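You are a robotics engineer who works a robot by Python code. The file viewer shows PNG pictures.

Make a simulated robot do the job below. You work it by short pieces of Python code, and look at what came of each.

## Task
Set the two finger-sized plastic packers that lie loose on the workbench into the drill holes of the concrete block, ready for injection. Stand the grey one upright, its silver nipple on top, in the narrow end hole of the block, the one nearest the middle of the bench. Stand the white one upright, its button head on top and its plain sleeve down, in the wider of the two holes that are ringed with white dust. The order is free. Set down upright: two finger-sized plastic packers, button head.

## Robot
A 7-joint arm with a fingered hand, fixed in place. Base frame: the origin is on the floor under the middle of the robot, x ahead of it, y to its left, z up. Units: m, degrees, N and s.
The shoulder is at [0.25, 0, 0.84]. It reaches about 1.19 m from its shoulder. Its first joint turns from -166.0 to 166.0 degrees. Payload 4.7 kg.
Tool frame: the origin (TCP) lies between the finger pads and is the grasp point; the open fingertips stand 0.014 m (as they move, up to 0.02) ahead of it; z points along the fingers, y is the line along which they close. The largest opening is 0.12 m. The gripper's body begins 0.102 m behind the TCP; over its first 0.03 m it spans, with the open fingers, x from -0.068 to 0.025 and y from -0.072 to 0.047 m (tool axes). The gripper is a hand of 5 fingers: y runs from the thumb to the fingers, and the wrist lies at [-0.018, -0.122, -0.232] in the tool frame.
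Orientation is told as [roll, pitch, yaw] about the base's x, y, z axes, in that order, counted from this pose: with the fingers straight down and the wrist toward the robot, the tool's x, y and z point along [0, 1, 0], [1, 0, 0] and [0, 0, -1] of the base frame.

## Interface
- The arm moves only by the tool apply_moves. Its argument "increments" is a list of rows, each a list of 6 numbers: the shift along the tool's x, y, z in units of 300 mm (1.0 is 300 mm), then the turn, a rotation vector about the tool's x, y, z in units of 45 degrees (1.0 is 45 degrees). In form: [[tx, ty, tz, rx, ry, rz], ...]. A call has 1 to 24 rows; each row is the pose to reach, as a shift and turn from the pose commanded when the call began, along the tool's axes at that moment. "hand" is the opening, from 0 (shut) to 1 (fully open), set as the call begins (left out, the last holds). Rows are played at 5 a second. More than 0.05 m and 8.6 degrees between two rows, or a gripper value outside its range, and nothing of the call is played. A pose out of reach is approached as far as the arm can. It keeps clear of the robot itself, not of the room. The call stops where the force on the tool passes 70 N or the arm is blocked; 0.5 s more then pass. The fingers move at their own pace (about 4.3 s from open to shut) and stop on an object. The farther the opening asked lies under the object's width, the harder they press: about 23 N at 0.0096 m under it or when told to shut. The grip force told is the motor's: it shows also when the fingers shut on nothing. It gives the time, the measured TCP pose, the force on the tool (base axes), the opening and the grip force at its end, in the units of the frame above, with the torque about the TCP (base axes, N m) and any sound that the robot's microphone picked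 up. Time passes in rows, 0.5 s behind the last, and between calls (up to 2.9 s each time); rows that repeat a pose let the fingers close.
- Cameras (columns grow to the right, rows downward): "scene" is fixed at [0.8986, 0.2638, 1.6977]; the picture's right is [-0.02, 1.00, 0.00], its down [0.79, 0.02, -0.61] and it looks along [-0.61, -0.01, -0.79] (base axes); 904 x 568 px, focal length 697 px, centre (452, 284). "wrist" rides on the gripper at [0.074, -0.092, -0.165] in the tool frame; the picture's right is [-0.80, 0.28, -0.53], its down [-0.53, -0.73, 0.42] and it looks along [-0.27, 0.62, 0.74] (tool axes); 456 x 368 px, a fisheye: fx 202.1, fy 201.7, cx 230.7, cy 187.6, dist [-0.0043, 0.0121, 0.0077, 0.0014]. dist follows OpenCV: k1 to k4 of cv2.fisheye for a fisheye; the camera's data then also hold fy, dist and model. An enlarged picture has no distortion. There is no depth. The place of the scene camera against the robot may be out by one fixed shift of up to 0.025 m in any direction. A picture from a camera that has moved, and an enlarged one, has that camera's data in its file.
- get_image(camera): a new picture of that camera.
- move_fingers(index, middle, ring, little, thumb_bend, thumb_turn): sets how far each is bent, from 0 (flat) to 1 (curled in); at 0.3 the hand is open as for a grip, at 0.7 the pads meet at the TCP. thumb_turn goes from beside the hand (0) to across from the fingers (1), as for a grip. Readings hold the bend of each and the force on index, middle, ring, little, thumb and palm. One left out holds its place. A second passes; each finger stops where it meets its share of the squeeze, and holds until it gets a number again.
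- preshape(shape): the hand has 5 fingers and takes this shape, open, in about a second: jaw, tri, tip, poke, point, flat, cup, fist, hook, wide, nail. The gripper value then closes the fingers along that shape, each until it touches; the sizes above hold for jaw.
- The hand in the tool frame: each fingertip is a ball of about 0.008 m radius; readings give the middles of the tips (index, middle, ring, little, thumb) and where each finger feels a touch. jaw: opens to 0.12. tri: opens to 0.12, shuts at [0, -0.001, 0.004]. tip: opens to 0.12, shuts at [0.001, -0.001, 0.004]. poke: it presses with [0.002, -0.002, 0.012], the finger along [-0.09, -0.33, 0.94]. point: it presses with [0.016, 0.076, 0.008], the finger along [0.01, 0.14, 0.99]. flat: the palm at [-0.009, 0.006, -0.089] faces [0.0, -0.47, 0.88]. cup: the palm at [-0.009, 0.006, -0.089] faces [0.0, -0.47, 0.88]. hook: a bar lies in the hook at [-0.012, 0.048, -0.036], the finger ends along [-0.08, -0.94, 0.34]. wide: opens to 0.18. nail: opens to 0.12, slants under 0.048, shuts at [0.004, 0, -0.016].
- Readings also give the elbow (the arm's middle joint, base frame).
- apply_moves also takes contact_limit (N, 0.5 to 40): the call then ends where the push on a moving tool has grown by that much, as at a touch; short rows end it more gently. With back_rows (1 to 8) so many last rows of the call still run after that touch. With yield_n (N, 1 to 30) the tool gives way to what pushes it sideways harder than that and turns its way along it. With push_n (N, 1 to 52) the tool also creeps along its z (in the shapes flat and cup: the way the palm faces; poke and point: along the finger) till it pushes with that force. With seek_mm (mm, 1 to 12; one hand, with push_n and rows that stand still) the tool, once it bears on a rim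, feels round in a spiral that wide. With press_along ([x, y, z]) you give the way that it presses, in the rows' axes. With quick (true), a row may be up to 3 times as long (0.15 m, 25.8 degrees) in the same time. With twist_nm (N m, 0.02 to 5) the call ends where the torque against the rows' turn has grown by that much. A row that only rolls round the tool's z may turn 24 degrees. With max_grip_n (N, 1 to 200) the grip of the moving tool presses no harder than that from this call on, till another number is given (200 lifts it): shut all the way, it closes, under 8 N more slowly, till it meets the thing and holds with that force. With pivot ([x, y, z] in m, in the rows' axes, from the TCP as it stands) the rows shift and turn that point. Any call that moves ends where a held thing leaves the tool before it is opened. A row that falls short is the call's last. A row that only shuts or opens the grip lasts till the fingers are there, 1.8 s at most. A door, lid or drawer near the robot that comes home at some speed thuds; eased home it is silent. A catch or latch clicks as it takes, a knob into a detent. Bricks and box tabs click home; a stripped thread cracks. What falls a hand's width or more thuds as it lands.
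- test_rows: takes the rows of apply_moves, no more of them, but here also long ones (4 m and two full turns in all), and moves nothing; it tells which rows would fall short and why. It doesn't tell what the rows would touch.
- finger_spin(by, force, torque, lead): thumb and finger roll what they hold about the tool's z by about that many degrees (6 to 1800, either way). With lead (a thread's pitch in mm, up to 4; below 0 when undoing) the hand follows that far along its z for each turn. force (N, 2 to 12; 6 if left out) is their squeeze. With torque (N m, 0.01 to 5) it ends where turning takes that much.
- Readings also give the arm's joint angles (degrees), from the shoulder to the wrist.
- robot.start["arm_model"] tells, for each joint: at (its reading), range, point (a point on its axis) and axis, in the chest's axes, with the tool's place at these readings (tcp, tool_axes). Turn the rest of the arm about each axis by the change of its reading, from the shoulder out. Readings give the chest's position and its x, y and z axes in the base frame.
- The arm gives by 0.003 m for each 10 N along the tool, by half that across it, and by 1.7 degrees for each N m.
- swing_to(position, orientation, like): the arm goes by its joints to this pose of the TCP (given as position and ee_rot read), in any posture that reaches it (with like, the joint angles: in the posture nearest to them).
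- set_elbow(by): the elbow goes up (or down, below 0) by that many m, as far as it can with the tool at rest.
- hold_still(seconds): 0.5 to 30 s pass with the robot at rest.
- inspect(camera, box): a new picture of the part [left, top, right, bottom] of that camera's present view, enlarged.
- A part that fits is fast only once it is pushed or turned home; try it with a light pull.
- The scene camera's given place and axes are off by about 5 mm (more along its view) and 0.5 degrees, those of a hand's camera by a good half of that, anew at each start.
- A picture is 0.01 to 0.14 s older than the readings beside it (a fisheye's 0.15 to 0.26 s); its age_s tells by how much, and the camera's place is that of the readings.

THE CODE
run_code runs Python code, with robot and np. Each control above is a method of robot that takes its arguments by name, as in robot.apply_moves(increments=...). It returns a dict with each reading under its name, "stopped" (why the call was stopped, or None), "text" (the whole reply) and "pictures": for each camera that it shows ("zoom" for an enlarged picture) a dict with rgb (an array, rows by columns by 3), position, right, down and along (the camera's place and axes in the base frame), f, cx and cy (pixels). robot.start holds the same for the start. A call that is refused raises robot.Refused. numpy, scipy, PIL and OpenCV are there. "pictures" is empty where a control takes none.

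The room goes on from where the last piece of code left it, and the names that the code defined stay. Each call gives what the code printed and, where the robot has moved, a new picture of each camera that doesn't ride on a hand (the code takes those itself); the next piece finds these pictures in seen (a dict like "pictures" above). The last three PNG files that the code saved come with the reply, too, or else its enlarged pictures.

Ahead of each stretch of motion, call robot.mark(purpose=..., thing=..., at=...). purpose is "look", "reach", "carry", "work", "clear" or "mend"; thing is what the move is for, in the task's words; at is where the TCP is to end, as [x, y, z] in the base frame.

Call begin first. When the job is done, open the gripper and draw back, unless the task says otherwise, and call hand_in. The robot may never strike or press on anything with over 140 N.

Request:
begin()

```text
The code runs in /workdir/runs/start0.
t: 0.0
position: [0.5471, 0.0991, 1.147]
ee_rot: [0.0, -0.1, 0.0]
force: [0.1, 0.5, 0.6]
wrist_torque: [-0.04, -0.02, 0.02]
gripper_width: 0.1194
grip_force: 0.1
shape: jaw
bend: [0.3, 0.3, 0.3, 0.3, 0.3, 0.97]
finger forces: [0.0, 0.1, 0.0, 0.0, 0.0, 0.0]
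fingertips: [[0.0067, 0.0682, 0.0032], [-0.0131, 0.068, 0.0053], [-0.033, 0.0688, 0.0004], [-0.0509, 0.0661, -0.022], [-0.0002, -0.0692, 0.0028]]
joint angles: [-24.9, -36.2, 6.5, 110.6, -16.1, 65.6, 27.1]
elbow: [0.0441, -0.0946, 1.2713]
chest position: [0.25, -0.0005, 0.8386]
chest axes: [[1.0, 0.0, -0.0001], [0.0, 1.0, 0.0], [0.0001, 0.0, 1.0]]
at 0 s; pictures: scene
```

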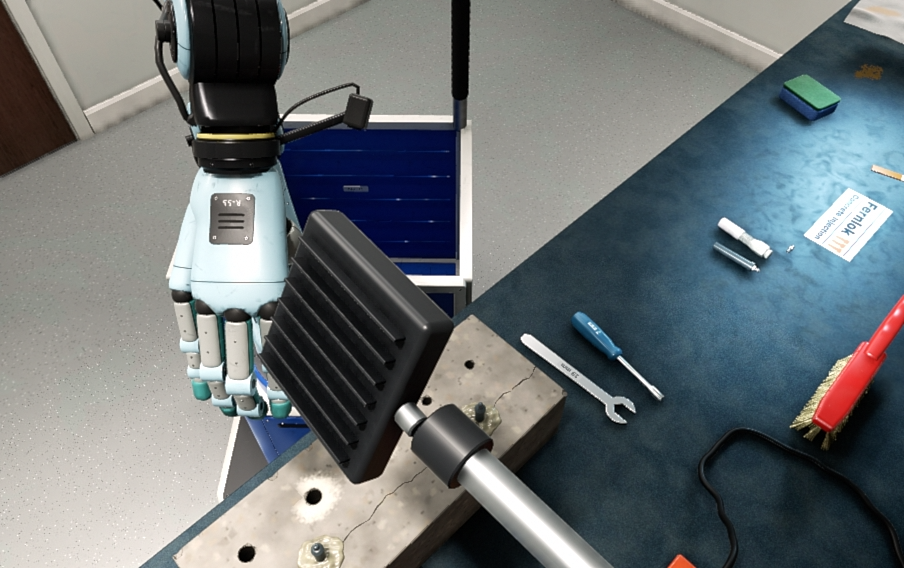

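```python
from PIL import Image
import cv2
print(robot.start.keys())
print(robot.start["arm_model"])
p=robot.start['pictures']['scene']
print({k:v for k,v in p.items() if k!='rgb'})
w=robot.get_image(camera='wrist')
print(w['text'])
pw=w['pictures']['wrist']
print({k:v for k,v in pw.items() if k!='rgb'})
Image.fromarray(pw['rgb']).resize((912,736),Image.LANCZOS).save('w0.png')
z=robot.inspect(camera='scene',box=[690,195,820,295])
Image.fromarray(z['pictures']['zoom']['rgb']).save('z0.png')
z0=z['pictures']['zoom']
print({k:v for k,v in z0.items() if k!='rgb'}, z0['rgb'].shape)
z=robot.inspect(camera='scene',box=[160,290,590,568])
Image.fromarray(z['pictures']['zoom']['rgb']).save('z1.png')
z1=z['pictures']['zoom']
```

```text
dict_keys(['stopped', 'text', 't', 'position', 'ee_rot', 'force', 'wrist_torque', 'gripper_width', 'grip_force', 'shape', 'bend', 'finger forces', 'fingertips', 'joint angles', 'elbow', 'chest position', 'chest axes', 'pictures', 'arm_model'])
{'at': [-24.85, -36.21, 6.51, 110.6, -16.13, 65.61, 27.11], 'range': [[-164.0, 164.0], [-84.0, 118.0], [-26.0, 95.0], [2.0, 147.0], [-164.0, 164.0], [-115.0, 115.0], [-172.0, 172.0]], 'point': [[0.0, 0.0, -0.1599], [-0.0001, 0.0, 0.0001], [-0.1308, -0.0605, 0.1968], [-0.2069, -0.0958, 0.4296], [-0.089, -0.0412, 0.4935], [0.1745, 0.0808, 0.54], [0.2166, 0.0808, 0.4841]], 'axis': [[0.0001, 0.0, -1.0], [-0.4203, 0.9074, 0.0], [-0.4203, 0.9074, 0.0], [-0.4203, 0.9074, 0.0], [0.896, 0.415, 0.1582], [-0.3639, 0.8901, -0.2743], [0.6019, -0.0001, -0.7986]], 'slides': [False, False, False, False, False, False, False], 'tcp': [0.2969, 0.0987, 0.3077], 'tool_axes': [[0.0001, 1.0, -0.0001], [1.0, -0.0001, 0.0001], [0.0001, -0.0001, -1.0]]}
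{'position': array([0.8986, 0.2638, 1.6977]), 'right': array([-0.021 ,  0.9998,  0.    ]), 'down': array([ 0.7904,  0.0166, -0.6123]), 'along': array([-0.6122, -0.0129, -0.7906]), 'f': 696.8, 'cx': 452.0, 'cy': 284.0, 'age_s': 0.028}
taken
{'position': array([0.4551, 0.1727, 1.3139]), 'right': array([ 0.2793, -0.8037,  0.5255]), 'down': array([-0.7333, -0.5318, -0.4236]), 'along': array([ 0.6199, -0.2671, -0.7378]), 'f': 202.1, 'cx': 230.7, 'cy': 187.6, 'fy': 201.7, 'dist': array([-0.0043,  0.0121,  0.0077,  0.0014]), 'model': 'fisheye', 'age_s': 0.183}
{'position': array([0.8986, 0.2638, 1.6977]), 'right': array([-0.021 ,  0.9998,  0.    ]), 'down': array([ 0.7904,  0.0166, -0.6123]), 'along': array([-0.6122, -0.0129, -0.7906]), 'f': 3957.5, 'cx': -1269.0, 'cy': 505.5, 'age_s': 0.028} (568, 904, 3)
at 0 s; pictures: w0.png, z0.png, z1.png
```

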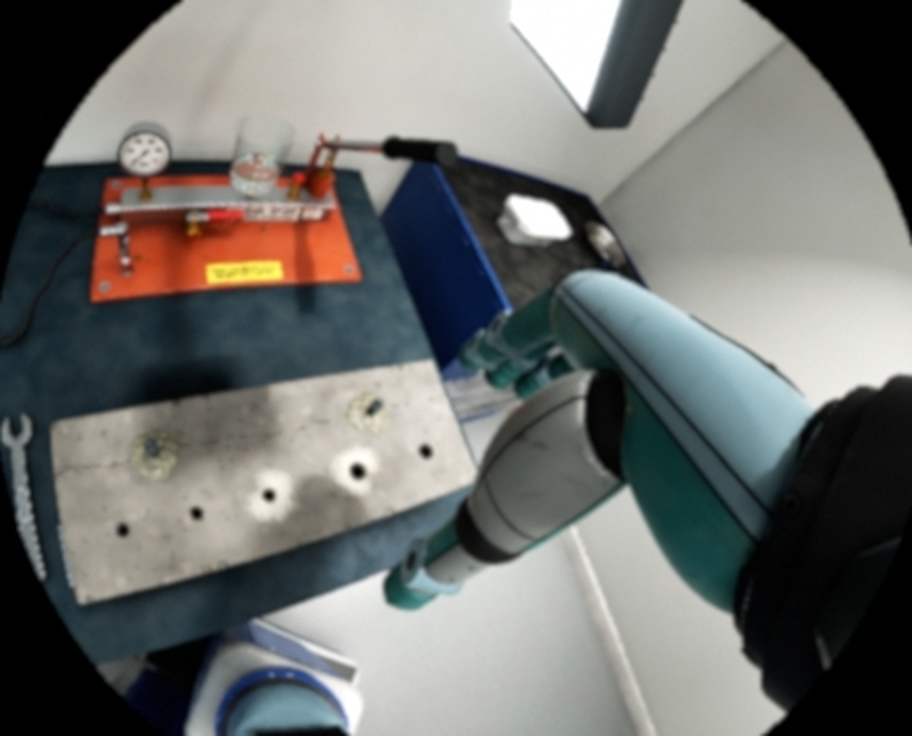

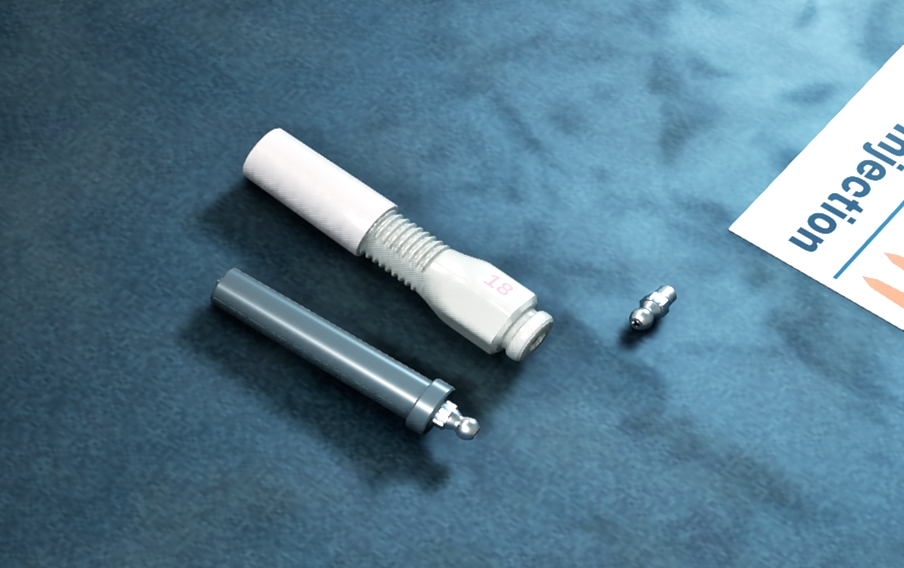

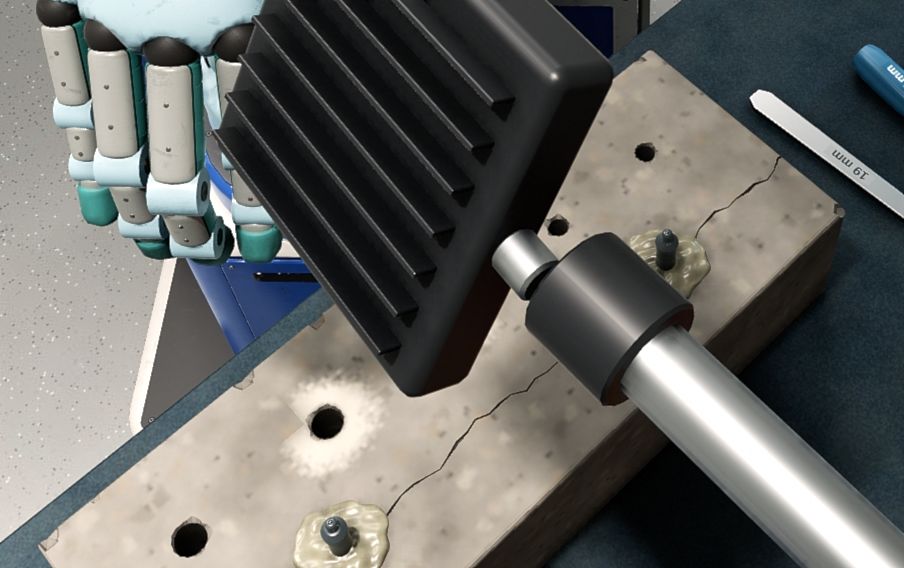

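```python
def zoom(cam,box,name=None):
    z=robot.inspect(camera=cam,box=box)['pictures']['zoom']
    if name: Image.fromarray(z['rgb']).save(name)
    return z
def info(p): print({k:v for k,v in p.items() if k!='rgb'}, p['rgb'].shape)
def ray(p,u,v):
    if p.get('model')=='fisheye':
        K=np.array([[p['f'],0,p['cx']],[0,p['fy'],p['cy']],[0,0,1]])
        x,y=cv2.fisheye.undistortPoints(np.array([[[u,v]]],float),K,np.array(p['dist']))[0,0]
    else:
        x=(u-p['cx'])/p['f']; y=(v-p['cy'])/p.get('fy',p['f'])
    d=p['along']+x*p['right']+y*p['down']
    return np.array(p['position']),d/np.linalg.norm(d)
def proj(p,X):
    X=np.array(X,float)-p['position']
    c=np.array([X@p['right'],X@p['down'],X@p['along']])
    if p.get('model')=='fisheye':
        r=np.hypot(c[0],c[1]); th=np.arctan2(r,c[2]); k=p['dist']
        td=th*(1+k[0]*th**2+k[1]*th**4+k[2]*th**6+k[3]*th**8)
        return np.array([p['cx']+p['f']*td*c[0]/r,p['cy']+p['fy']*td*c[1]/r])
    return np.array([p['cx']+p['f']*c[0]/c[2],p['cy']+p.get('fy',p['f'])*c[1]/c[2]])
def onz(p,u,v,z):
    o,d=ray(p,u,v); return o+d*(z-o[2])/d[2]
def tri(rays):
    A=np.zeros((3,3));b=np.zeros(3)
    for o,d in rays:
        M=np.eye(3)-np.outer(d,d);A+=M;b+=M@o
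    X=np.linalg.solve(A,b)
    return X,[np.linalg.norm(np.cross(X-o,d)) for o,d in rays]
np.set_printoptions(precision=4,suppress=True)
wa=zoom('wrist',[40,200,150,290],'wa.png');info(wa)
wb=zoom('wrist',[120,180,230,270],'wb.png');info(wb)
wc=zoom('wrist',[230,0,360,100],'wc.png');info(wc)
```

```text
{'position': array([0.4551, 0.1727, 1.3139]), 'right': array([ 0.2793, -0.8037,  0.5255]), 'down': array([-0.7333, -0.5318, -0.4236]), 'along': array([ 0.6199, -0.2671, -0.7378]), 'f': 412.1, 'cx': 630.0, 'cy': 44.9, 'age_s': 0.183} (456, 456, 3)
{'position': array([0.4551, 0.1727, 1.3139]), 'right': array([ 0.2793, -0.8037,  0.5255]), 'down': array([-0.7333, -0.5318, -0.4236]), 'along': array([ 0.6199, -0.2671, -0.7378]), 'f': 704.0, 'cx': 458.5, 'cy': 71.6, 'age_s': 0.183} (456, 456, 3)
{'position': array([0.4551, 0.1727, 1.3139]), 'right': array([ 0.2793, -0.8037,  0.5255]), 'down': array([-0.7333, -0.5318, -0.4236]), 'along': array([ 0.6199, -0.2671, -0.7378]), 'f': 398.6, 'cx': 8.4, 'cy': 640.7, 'age_s': 0.183} (456, 456, 3)
at 0 s; pictures: wa.png, wb.png, wc.png
```

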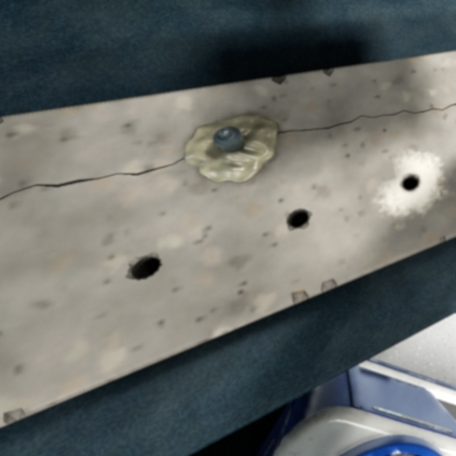

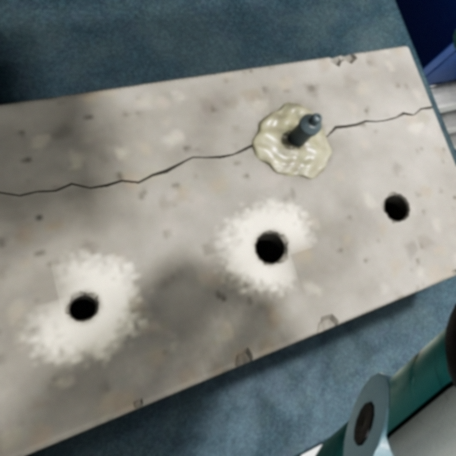

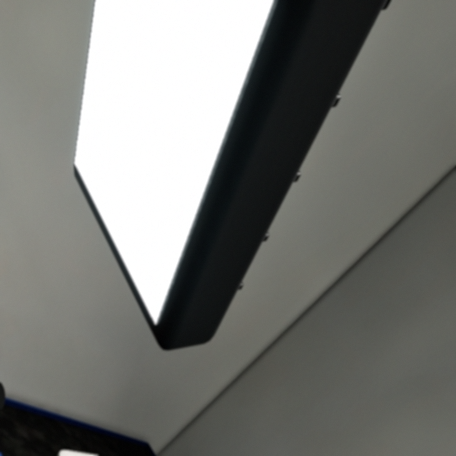

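```python
def blob(p,u,v,r=30,th=None):
    g=p['rgb'].astype(float).mean(2)
    u0,v0=int(max(0,u-r)),int(max(0,v-r))
    s=g[v0:int(v+r),u0:int(u+r)]
    if th is None: th=(s.min()+np.median(s))/2
    m=(s<th).astype(np.uint8)
    n,l=cv2.connectedComponents(m)
    k=l[int(v)-v0,int(u)-u0]
    mm=(l==k).astype(np.uint8)
    cs,_=cv2.findContours(mm,cv2.RETR_EXTERNAL,cv2.CHAIN_APPROX_NONE)
    c=max(cs,key=len)[:,0,:]+[u0,v0]
    e=cv2.fitEllipse(c.astype(np.float32))
    return e,c
sa=zoom('scene',[400,335,520,420],'sa.png')
sb=zoom('scene',[225,475,345,568],'sb.png')
def toz(p,u,v): # scene px -> zoom px
    o,d=ray(robot.start['pictures']['scene'],u,v); return proj(p,o+d)
H={}
for name,ps,uv,pw_,uvw in [('h1',sa,(469,364),wa,(145,267)),('h2',sa,(427,401),wa,(298,218)),('h4',sb,(313,496),wb,(270,247)),('h5',sb,(246,553),wb,(396,207))]:
    q=toz(ps,*uv)
    e,c=blob(ps,q[0],q[1],80)
    e2,c2=blob(pw_,*uvw,35)
    X,res=tri([ray(ps,*e[0]),ray(pw_,*e2[0])])
    H[name]=X
    P=np.array([onz(ps,*a,X[2]) for a in c]); P2=np.array([onz(pw_,*a,X[2]) for a in c2])
    print(name,X,res,e,e2, 2*np.linalg.norm(P-P.mean(0),axis=1).mean(),2*np.linalg.norm(P2-P2.mean(0),axis=1).mean())
zt=np.mean([h[2] for h in H.values()])
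e2,c2=blob(wb,83,307,35)
P2=np.array([onz(wb,*a,zt) for a in c2]);print('h3',P2.mean(0),2*np.linalg.norm(P2-P2.mean(0),axis=1).mean())
```

```text
h1 [0.4276 0.2736 0.9165] [np.float64(0.0029206737577132094), np.float64(0.0029206737577132094)] ((513.5514526367188, 198.90789794921875), (57.61271667480469, 67.8519058227539), 117.17589569091797) ((145.04042053222656, 267.4831848144531), (18.109281539916992, 31.465452194213867), 62.50768280029297) 0.013032508715423734 0.011471070744751078
h2 [0.4801 0.2213 0.9153] [np.float64(0.0021043972417655052), np.float64(0.0021043972417655746)] ((230.27069091796875, 441.1861572265625), (62.05473709106445, 67.7035903930664), 76.82682800292969) ((297.9053955078125, 218.5172119140625), (15.806151390075684, 21.908496856689453), 63.35537338256836) 0.012637777401316825 0.011566417247675292
h4 [0.6033 0.0973 0.9108] [np.float64(0.00046310847890147446), np.float64(0.0004631084789014771)] ((627.3724975585938, 132.53329467773438), (95.06645965576172, 108.50057983398438), 44.553768157958984) ((270.4131774902344, 247.54124450683594), (29.84449005126953, 31.005231857299805), 153.64698791503906) 0.019292453623568136 0.01778193565287658
h5 [0.6682 0.0322 0.9071] [np.float64(0.0002818859804802844), np.float64(0.0002818859804803284)] ((216.0904998779297, 483.0581359863281), (99.27978515625, 114.53461456298828), 54.83518981933594) ((396.15631103515625, 207.43386840820312), (22.771493911743164, 26.263498306274414), 147.75367736816406) 0.01899419988269153 0.017504563465107384
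h3 [0.5331 0.167  0.9124] 0.012173662259220654
at 0 s; pictures: sa.png, sb.png
```

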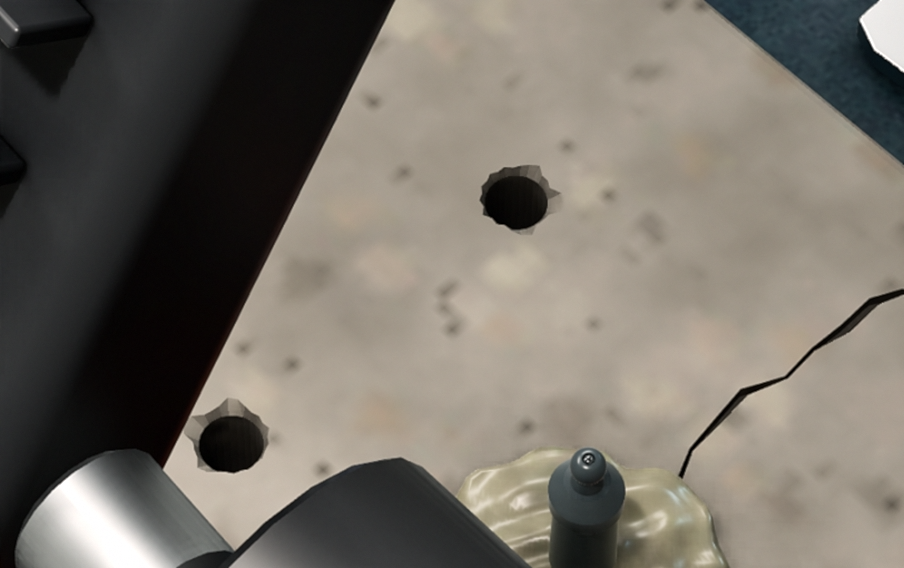

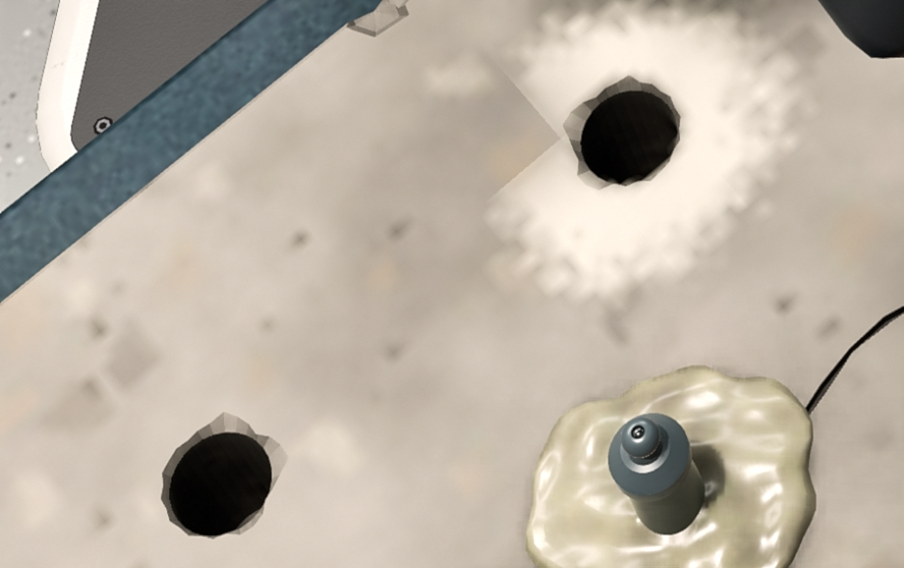

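```python
from scipy.spatial.transform import Rotation as Rot
R0=np.array([[0,1,0],[1,0,0],[0,0,-1]],float).T
def Rof(e): return Rot.from_euler('xyz',e,degrees=True).as_matrix()@R0
def eof(R): return Rot.from_matrix(R@R0.T).as_euler('xyz',degrees=True)
S0=robot.start['pictures']['scene']
st=robot.start
Rt=Rof(st['ee_rot']);pt=np.array(st['position'])
sf=zoom('scene',[160,330,320,430])
im=sf['rgb'].copy()
for f in st['fingertips']:
    X=pt+Rt@np.array(f); q=proj(sf,X); r=0.008*sf['f']/((X-sf['position'])@sf['along'])
    cv2.circle(im,(int(q[0]),int(q[1])),int(r),(255,0,0),1); print(X,q,r)
Image.fromarray(im).save('sf.png')
# lamp
for nm,uv in [('A',(318,210)),('B',(452,322)),('C',(362,484)),('C2',(381,472)),('D',(260,355))]:
    for nw,uvw in [('n',(165,348)),('n2',(212,340)),('f',(75,167))]:
        print(nm,nw,tri([ray(S0,*uv),ray(wc,*uvw)]))
sc=zoom('scene',[500,350,640,450],'sc.png')
sp=zoom('scene',[700,205,800,285],'sp.png');info(sp)
```

```text
[0.6153 0.1058 1.1439] [674.0161 463.9823] 51.35055655715511
[0.6151 0.086  1.1418] [550.6247 466.7239] 51.180634720423356
[0.6159 0.0661 1.1467] [414.9986 454.1639] 51.52418582013257
[0.6132 0.0482 1.1691] [264.2965 366.132 ] 52.89123160876565
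[0.4779 0.0989 1.1441] [ 769.0081 -237.3595] 45.15943140220646
A n (array([0.5249, 0.157 , 1.3036]), [np.float64(0.005412713437245294), np.float64(0.00541271343724536)])
A n2 (array([0.5271, 0.155 , 1.3067]), [np.float64(0.002699386760604286), np.float64(0.0026993867606043827)])
A f (array([0.5274, 0.1684, 1.3092]), [np.float64(0.015138633152755411), np.float64(0.015138633152755442)])
B n (array([0.6019, 0.2046, 1.284 ]), [np.float64(0.05385949675392732), np.float64(0.05385949675392733)])
B n2 (array([0.6004, 0.2011, 1.2902]), [np.float64(0.05829400132798241), np.float64(0.05829400132798232)])
B f (array([0.6293, 0.2287, 1.2993]), [np.float64(0.029689987608034398), np.float64(0.029689987608034357)])
C n (array([0.7196, 0.1671, 1.2622]), [np.float64(0.03475519159615005), np.float64(0.03475519159615008)])
C n2 (array([0.7201, 0.1606, 1.2756]), [np.float64(0.04360891135246079), np.float64(0.04360891135246069)])
C f (array([0.7356, 0.2101, 1.2876]), [np.float64(0.004601819995467013), np.float64(0.004601819995467034)])
C2 n (array([0.7109, 0.1738, 1.2638]), [np.float64(0.040003725354554036), np.float64(0.04000372535455399)])
C2 n2 (array([0.7113, 0.1674, 1.2767]), [np.float64(0.04839563429121181), np.float64(0.048395634291211784)])
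C2 f (array([0.7286, 0.2151, 1.2877]), [np.float64(0.0013913616957316236), np.float64(0.0013913616957316863)])
D n (array([0.6464, 0.1347, 1.284 ]), [np.float64(0.00951056530678893), np.float64(0.009510565306789)])
D n2 (array([0.6496, 0.1298, 1.2926]), [np.float64(0.0021243249901819598), np.float64(0.0021243249901820773)])
D f (array([0.6544, 0.1678, 1.3033]), [np.float64(0.03530107915494318), np.float64(0.03530107915494311)])
{'position': array([0.8986, 0.2638, 1.6977]), 'right': array([-0.021 ,  0.9998,  0.    ]), 'down': array([ 0.7904,  0.0166, -0.6123]), 'along': array([-0.6122, -0.0129, -0.7906]), 'f': 4946.9, 'cx': -1663.8, 'cy': 560.9, 'age_s': 0.028} (568, 904, 3)
at 0 s; pictures: sf.png, sc.png, sp.png
```

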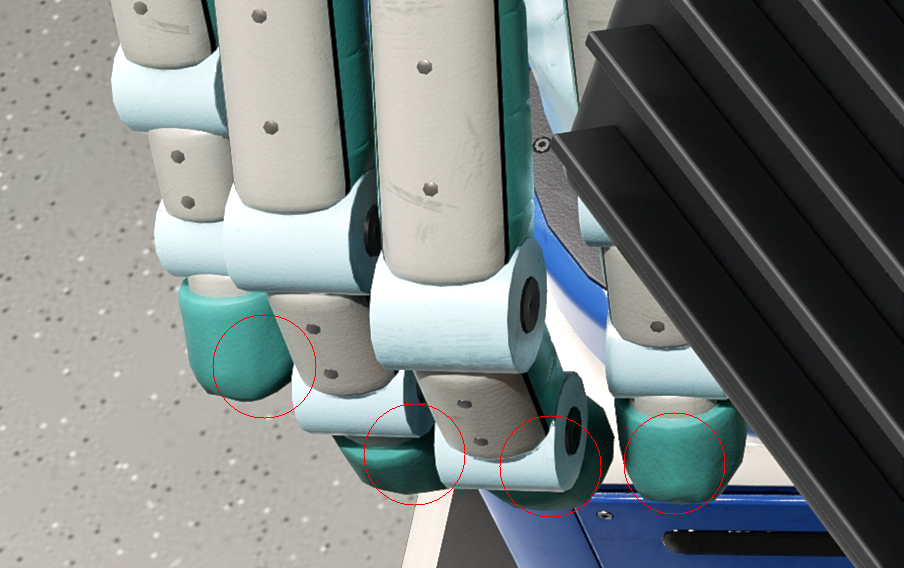

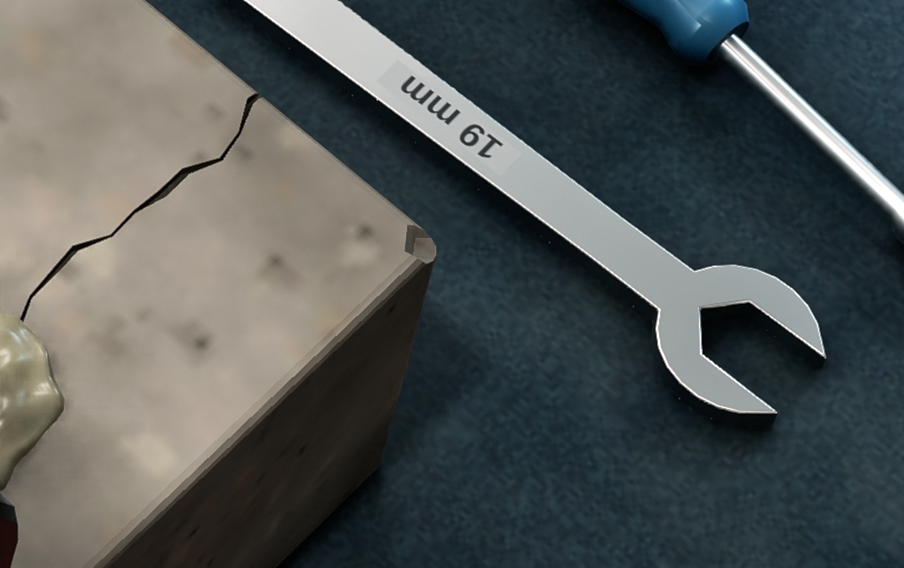

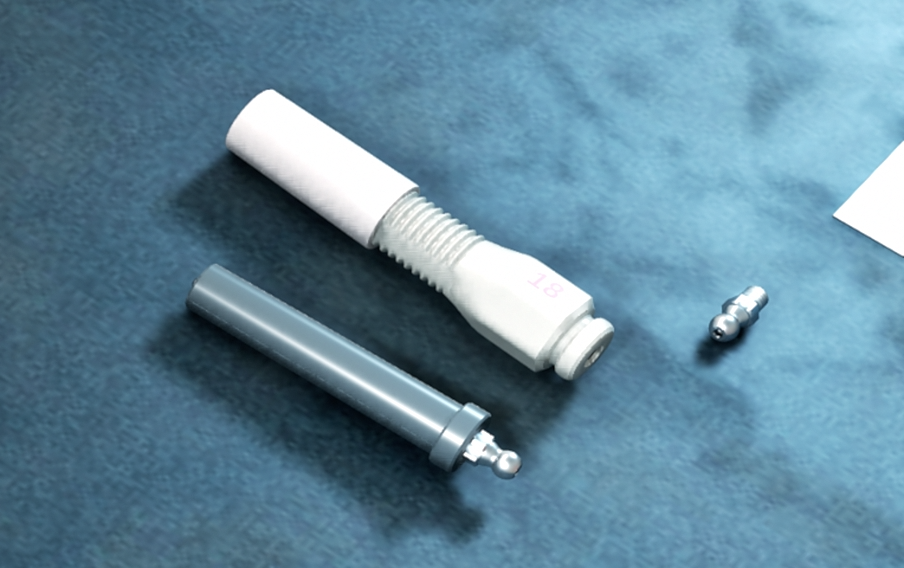

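```python
T=onz(sc,434,258,0.912);o,d=ray(sc,381,468)
B,_=tri([(T,np.array([0,0,1.])),(o,d)]);print(T,B,_)
zb=B[2]
for zb in (B[2],):
    wb_=onz(sp,249,119,zb+0.009);wh=onz(sp,595,354,zb+0.0095)
    gb=onz(sp,204,286,zb+0.006);gh=onz(sp,518,470,zb+0.008)
    print('white',wb_,wh,np.linalg.norm(wh-wb_),np.degrees(np.arctan2(*(wh-wb_)[[1,0]])))
    print('grey',gb,gh,np.linalg.norm(gh-gb),np.degrees(np.arctan2(*(gh-gb)[[1,0]])))
    aw=(wh-wb_)/np.linalg.norm(wh-wb_);nw=np.cross([0,0,1],aw)
    for nm,P in [('gb',gb),('gh',gh),('collar',onz(sp,460,437,zb+0.008)),('nip',onz(sp,738,315,zb+0.004)),('sleeve end',onz(sp,395,216,zb+0.009)),('thread end',onz(sp,462,264,zb+0.009)),('hex start',onz(sp,497,290,zb+0.009)),('hex end',onz(sp,565,335,zb+0.009))]:
        print(nm,(P-wb_)@aw,(P-wb_)@nw)
def width(p,a,b,c,X):
    # distance of the silhouette plane through pixel a,b from ray c at X
    n=np.cross(ray(p,*a)[1],ray(p,*b)[1]);n/=np.linalg.norm(n)
    o,d=ray(p,*c);return abs(n@d)*np.linalg.norm(X-o)
print('dw',width(sp,(274,90),(417,185),(300,199),wb_),'dg',width(sp,(219,264),(462,405),(310,381),gb))
C=np.array([0.7286,0.2151,1.2877]);D=np.array([0.648,0.132,1.288]);u=(C-D)/np.linalg.norm(C-D)
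for nm,uv,P in [('A',(318,210),D),('B',(452,322),C)]:
    o,d=ray(S0,*uv);print(nm,o+d*((P-o)@u)/(d@u))
for uv in [(473,314),(566,391),(176,556)]: print('block',onz(S0,*uv,0.912))
for uv in [(470,303),(850,0),(140,566)]: print('bench edge',onz(S0,*uv,zb))
for nm,uv in [('port1',(480,418)),('port2',(321,556))]: print(nm,onz(S0,*uv,0.915))
print('port tops',tri([ray(sa,588,459),ray(wa,228,135)]),tri([ray(sb,638,432),ray(wb,317,118)]))
for nm,uv in [('sponge',(810,98)),('brush',(830,400)),('brush2',(900,310)),('sd',(580,320)),('sd2',(658,395))]: print(nm,onz(S0,*uv,zb+0.015))
s2=zoom('scene',[260,0,560,330],'s2.png')
```

```text
[0.466  0.4004 0.912 ] [0.4661 0.4008 0.8068] [np.float64(0.0003812010814654898), np.float64(0.00038120108146546785)]
white [0.0706 0.7098 0.8158] [0.1441 0.7741 0.8163] 0.09764132103020036 41.16824648524735
grey [0.1219 0.6891 0.8128] [0.1781 0.7484 0.8148] 0.08166895683732708 46.50559756171707
gb 0.02499048424270826 -0.049353599919071726
gh 0.10629013571221832 -0.041759157575543215
collar 0.09193392285435946 -0.04371453987364971
nip 0.1107722523778734 0.04164389810323097
sleeve end 0.04165412623216179 0.0007924429950582108
thread end 0.06097869018889181 0.00022416571291990252
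hex start 0.07112415875920672 -0.00031304227970576216
hex end 0.0895958217993107 9.779381823968929e-05
dw 0.01770513415771864 dg 0.012674831211153152
A [0.6035 0.1756 1.3883]
B [0.6834 0.2593 1.3862]
block [0.3419 0.2811 0.912 ]
block [0.4596 0.3999 0.912 ]
block [ 0.6732 -0.0433  0.912 ]
bench edge [0.2462 0.2786 0.8068]
bench edge [-0.6597  1.1717  0.8068]
bench edge [ 0.6559 -0.1256  0.8068]
port1 [0.5013 0.2901 0.915 ]
port2 [0.6708 0.116  0.915 ]
port tops (array([0.5039, 0.285 , 0.9527]), [np.float64(0.004683052768695429), np.float64(0.004683052768695282)]) (array([0.6705, 0.1146, 0.9496]), [np.float64(0.0006770644204055547), np.float64(0.0006770644204053912)])
sponge [-0.2661  0.957   0.8218]
brush [0.4158 0.7861 0.8218]
brush2 [0.2566 0.9427 0.8218]
sd [0.2858 0.4466 0.8218]
sd2 [0.4129 0.5452 0.8218]
at 0 s; pictures: s2.png
```

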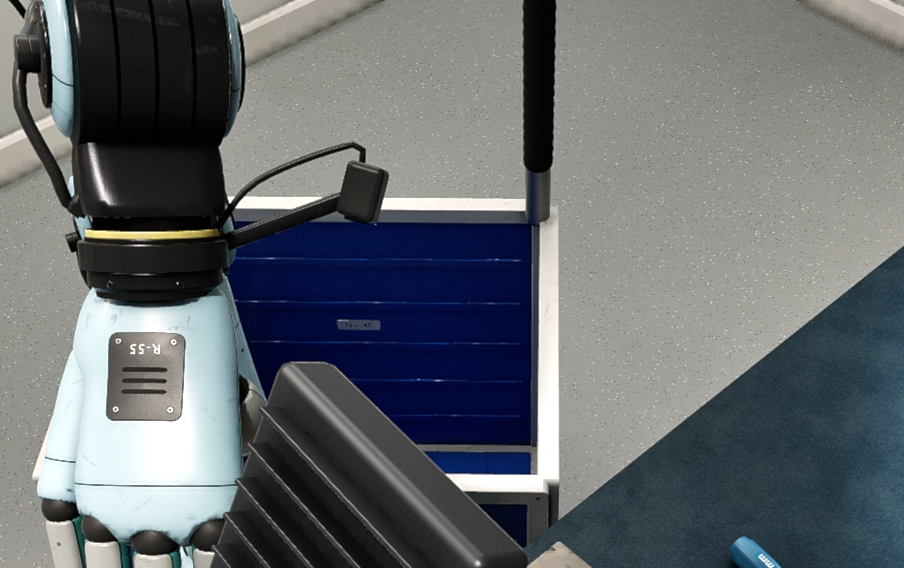

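```python
def crop(p,box,k,name):
    im=Image.fromarray(p['rgb']).crop(box); im=im.resize((im.width*k,im.height*k),Image.BICUBIC); im.save(name)
crop(sp,(170,240,540,500),3,'c1.png')
crop(sp,(210,70,630,400),3,'c2.png')
crop(sa,(460,150,580,250),8,'c3.png');info(sa);info(sb)
```

```text
{'position': array([0.8986, 0.2638, 1.6977]), 'right': array([-0.021 ,  0.9998,  0.    ]), 'down': array([ 0.7904,  0.0166, -0.6123]), 'along': array([-0.6122, -0.0129, -0.7906]), 'f': 4655.9, 'cx': 398.5, 'cy': -340.8, 'age_s': 0.028} (568, 904, 3)
{'position': array([0.8986, 0.2638, 1.6977]), 'right': array([-0.021 ,  0.9998,  0.    ]), 'down': array([ 0.7904,  0.0166, -0.6123]), 'along': array([-0.6122, -0.0129, -0.7906]), 'f': 4255.4, 'cx': 1472.0, 'cy': -1166.5, 'age_s': 0.028} (568, 904, 3)
at 0 s; pictures: c1.png, c2.png, c3.png
```

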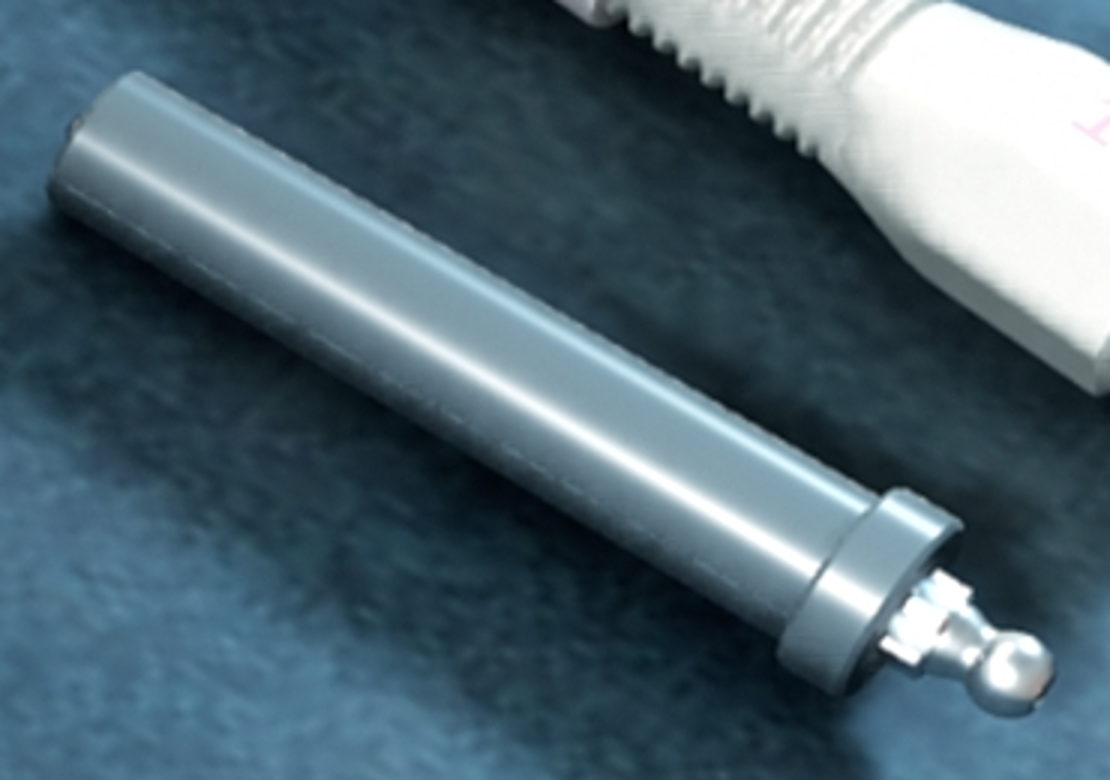

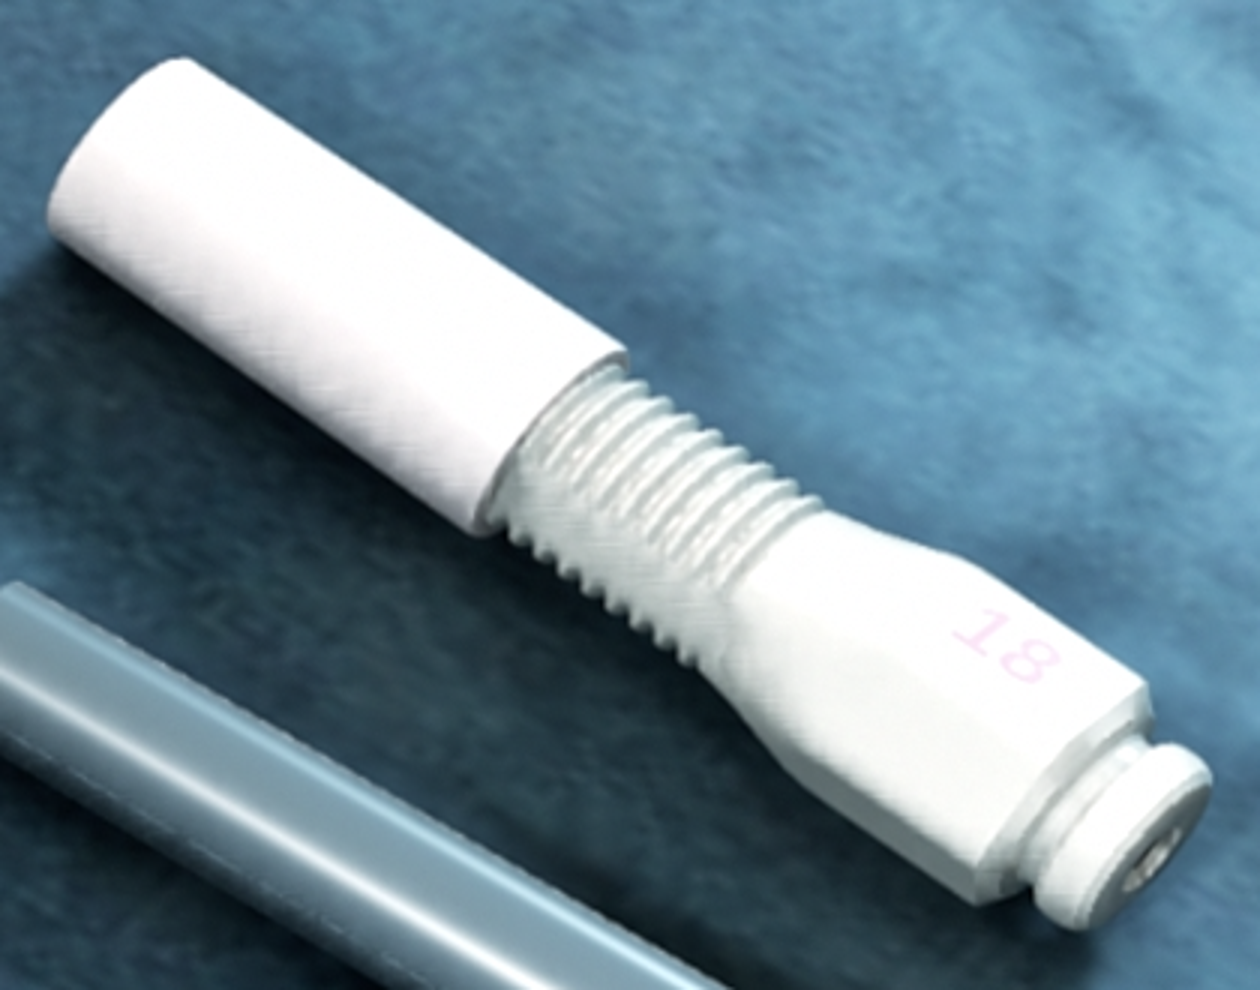

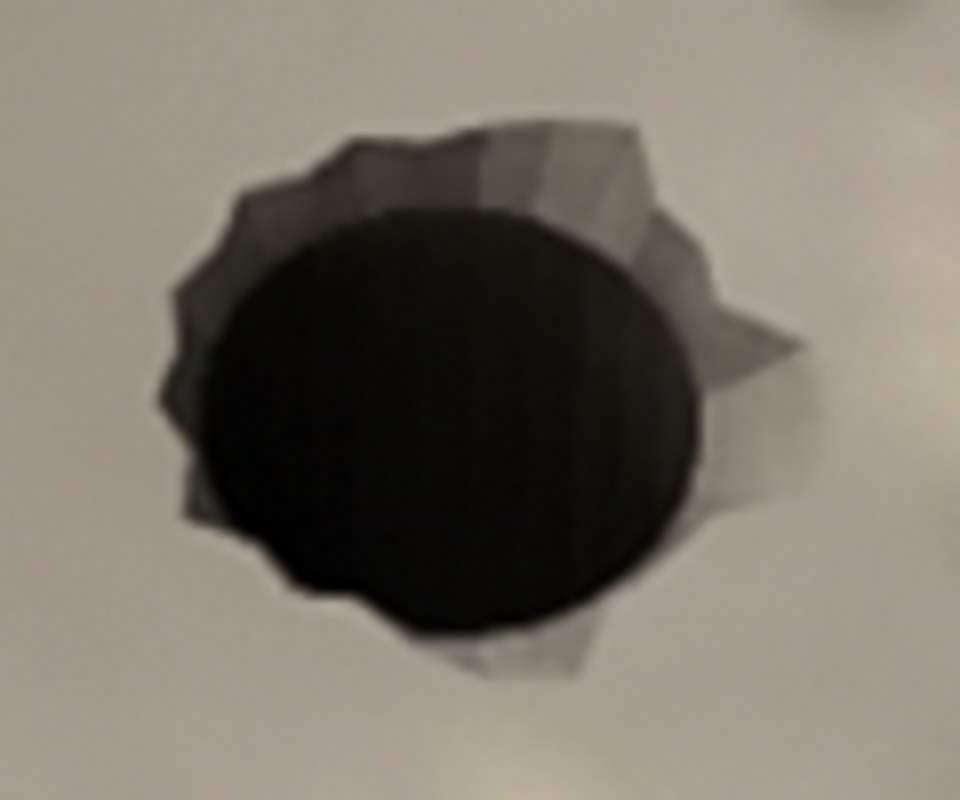

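```python
c1=lambda x,y:(170+x/3,240+y/3); c2_=lambda x,y:(210+x/3,70+y/3)
print('grey bottom',width(sp,c1(142,72),c1(880,497),c1(52,203),gb),'top',width(sp,c1(142,72),c1(880,497),c1(778,640),gh))
print('white',width(sp,c2_(190,58),c2_(628,350),c2_(53,232),wb_),width(sp,c2_(190,58),c2_(628,350),c2_(475,535),(wb_+wh)/2),'hex',width(sp,c2_(972,560),c2_(1146,682),c2_(975,905),wh))
am=robot.start['arm_model'];q0=np.array(am['at']);PT=np.array(am['point']);AX=np.array(am['axis']);AX/=np.linalg.norm(AX,axis=1)[:,None]
CH=np.array(robot.start['chest position']);RNG=np.array(am['range'])
def fk(q,full=False):
    R=np.eye(3);t=np.zeros(3);pts=[]
    for i in range(7):
        pts.append(R@PT[i]+t+CH)
        Ri=Rot.from_rotvec(AX[i]*np.radians(q[i]-q0[i])).as_matrix()
        t=t+R@(PT[i]-Ri@PT[i]);R=R@Ri
    p=R@np.array(am['tcp'])+t+CH;Rt=R@np.array(am['tool_axes']).T
    return (p,Rt,np.array(pts)) if full else (p,Rt)
from scipy.optimize import least_squares
def ik(p,R,qs,w=1e-4):
    def f(q):
        a,b=fk(q);return np.r_[(a-p)*10,Rot.from_matrix(b@R.T).as_rotvec()*2,(q-qs)*w]
    r=least_squares(f,np.clip(qs,RNG[:,0]+3.1,RNG[:,1]-3.1),bounds=(RNG[:,0]+3,RNG[:,1]-3))
    return r.x,np.linalg.norm(r.fun[:6])
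up=np.array([0,0,1.])
def Rpick(az,phi):
    a=np.array([np.cos(np.radians(az)),np.sin(np.radians(az)),0]);y=np.cross(up,a);ph=np.radians(phi)
    z=-up*np.cos(ph)-a*np.sin(ph);return np.c_[np.cross(y,z),y,z]
def Rplace(az,phi):
    a=np.array([np.cos(np.radians(az)),np.sin(np.radians(az)),0]);y=np.cross(up,a);ph=np.radians(phi)
    z=a*np.cos(ph)-up*np.sin(ph);return np.c_[np.cross(y,z),y,z]
np.set_printoptions(precision=3,suppress=True,linewidth=170)
qp,e=ik(np.array([0.13,0.76,0.82]),Rpick(41,25),np.array([-85,20,20,60,60,60,0.]));print(qp,e,fk(qp,True)[2][[3,5]])
for h in ('h1','h4'):
    for az in range(-150,181,30):
        best=None
        for qs in (q0,qp,np.array([0,-30,20,130,90,70,90.]),np.array([-90,-30,20,130,-90,70,150.])):
            q,e=ik(H[h]+[0,0,0.06],Rplace(az,25),qs)
            if best is None or e<best[1]-1e-3: best=(q,e)
        q,e=best
        print(h,az,q.round(0),round(e,3),fk(q,True)[2][[3,5]].ravel())
```

```text
grey bottom 0.012152184050094182 top 0.013054978378458757
white 0.017122902249760076 0.01819819600156197 hex 0.020942955675362026
[-86.401  25.818  30.204  57.854  48.61   62.086 -58.441] 2.1698328765494756e-05 [[0.271 0.331 1.159]
 [0.297 0.743 1.023]]
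h1 -150 [-58.  16. -10. 117. -12. 112.  93.] 0.605 [0.32  0.114 1.311 0.522 0.442 1.111]
h1 -120 [-71.  16. -10. 118. -31. 112.  78.] 0.318 [0.293 0.127 1.311 0.415 0.489 1.102]
h1 -90 [-83.  -3.  21. 107. -46. 110.  66.] 0.0 [0.261 0.099 1.302 0.305 0.477 1.091]
h1 -60 [-94. -15.  24. 117. -60.  97.  58.] 0.0 [0.249 0.013 1.309 0.22  0.388 1.091]
h1 -30 [-102.  -31.   26.  129.  -72.   81.   48.] 0.0 [ 0.273 -0.106  1.294  0.191  0.269  1.091]
h1 0 [-99. -52.  27. 139. -82.  55.  32.] 0.0 [ 0.293 -0.256  1.227  0.225  0.151  1.091]
h1 30 [ -47.  -81.   47.  131.   58.   26. -138.] 0.0 [ 0.014 -0.249  1.102  0.313  0.066  1.091]
h1 60 [-12. -38.  14. 144.  74.  79. 167.] 0.0 [ 0.045 -0.042  1.271  0.432  0.037  1.091]
h1 90 [-13. -18.  12. 134.  58.  98. 152.] 0.0 [ 0.189 -0.015  1.317  0.55   0.071  1.091]
h1 120 [-22.  -6.  13. 120.  43. 110. 141.] 0.0 [0.293 0.017 1.318 0.635 0.159 1.091]
h1 150 [-34.  12. -10. 125.  27. 112. 128.] 0.33 [0.333 0.054 1.32  0.644 0.261 1.098]
h1 180 [-45.  14. -10. 120.   9. 112. 111.] 0.604 [0.336 0.087 1.314 0.604 0.358 1.107]
h4 -150 [-33.  20. -10. 115. -39. 112.  72.] 0.147 [0.389 0.091 1.301 0.707 0.299 1.091]
h4 -120 [-44.  -3.  22. 106. -53. 104.  61.] 0.0 [0.326 0.072 1.299 0.599 0.334 1.085]
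h4 -90 [-52. -17.  26. 118. -67.  88.  54.] 0.0 [0.253 0.004 1.307 0.481 0.3   1.085]
h4 -60 [-56. -36.  29. 129. -80.  68.  44.] 0.0 [ 0.177 -0.107  1.283  0.396  0.212  1.085]
h4 -30 [-39. -64.  42. 131. -83.  27.  19.] 0.0 [ 0.036 -0.172  1.185  0.366  0.093  1.085]
h4 0 [  9. -47.  20. 144. -92. -45.  -3.] 0.0 [-0.     0.04   1.24   0.4   -0.025  1.085]
h4 30 [  25.  -30.   21.  134. -109.  -82.  -19.] 0.0 [ 0.144  0.048  1.298  0.489 -0.11   1.085]
h4 60 [  21.  -14.   20.  120. -125. -100.  -30.] 0.0 [ 0.263 -0.005  1.313  0.608 -0.14   1.085]
h4 90 [ 12.  14. -10. 124.  39. 112. 137.] 0.023 [ 0.364 -0.026  1.316  0.724 -0.105  1.086]
h4 120 [  2.  17. -10. 118.  22. 112. 123.] 0.467 [ 0.391 -0.006  1.309  0.771 -0.022  1.099]
h4 150 [ -9.  19. -10. 113.   1. 112. 105.] 0.675 [0.405 0.024 1.304 0.789 0.086 1.109]
h4 180 [-22.  20. -10. 112. -21. 112.  86.] 0.555 [0.405 0.061 1.301 0.766 0.205 1.107]
at 0 s; pictures: none, as the robot has not moved
```

```python
robot.mark(purpose='reach',thing='white packer',at=[0.131,0.762,0.822])
r=robot.preshape(shape='tip');print(r['text'])
w=robot.get_image(camera='wrist')['pictures']['wrist']
Image.fromarray(w['rgb']).resize((912,736),Image.LANCZOS).save('w1.png')
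sf=zoom('scene',[140,240,340,430],'sf.png')
```

```text
t: 0.9
position: [0.547, 0.099, 1.1471]
ee_rot: [0.0, -0.1, 0.0]
force: [0.8, 0.1, -0.6]
wrist_torque: [-0.02, -0.01, 0.0]
gripper_width: 0.1157
grip_force: 0.0
shape: tip
bend: [0.32, 0.9, 0.94, 0.92, 0.31, 0.97]
finger forces: [0.1, 0.1, 0.1, 0.0, 0.0, 0.0]
fingertips: [[-0.001, 0.0646, 0.0051], [-0.0112, -0.0044, -0.0507], [-0.03, -0.0087, -0.063], [-0.0431, -0.0108, -0.0658], [-0.0001, -0.0691, 0.0019]]
joint angles: [-24.9, -36.2, 6.5, 110.6, -16.2, 65.6, 27.2]
elbow: [0.0441, -0.0946, 1.2713]
chest position: [0.25, -0.0005, 0.8386]
chest axes: [[1.0, 0.0, -0.0001], [0.0, 1.0, 0.0], [0.0001, 0.0, 1.0]]
at 1 s; pictures: scene, w1.png, sf.png
```

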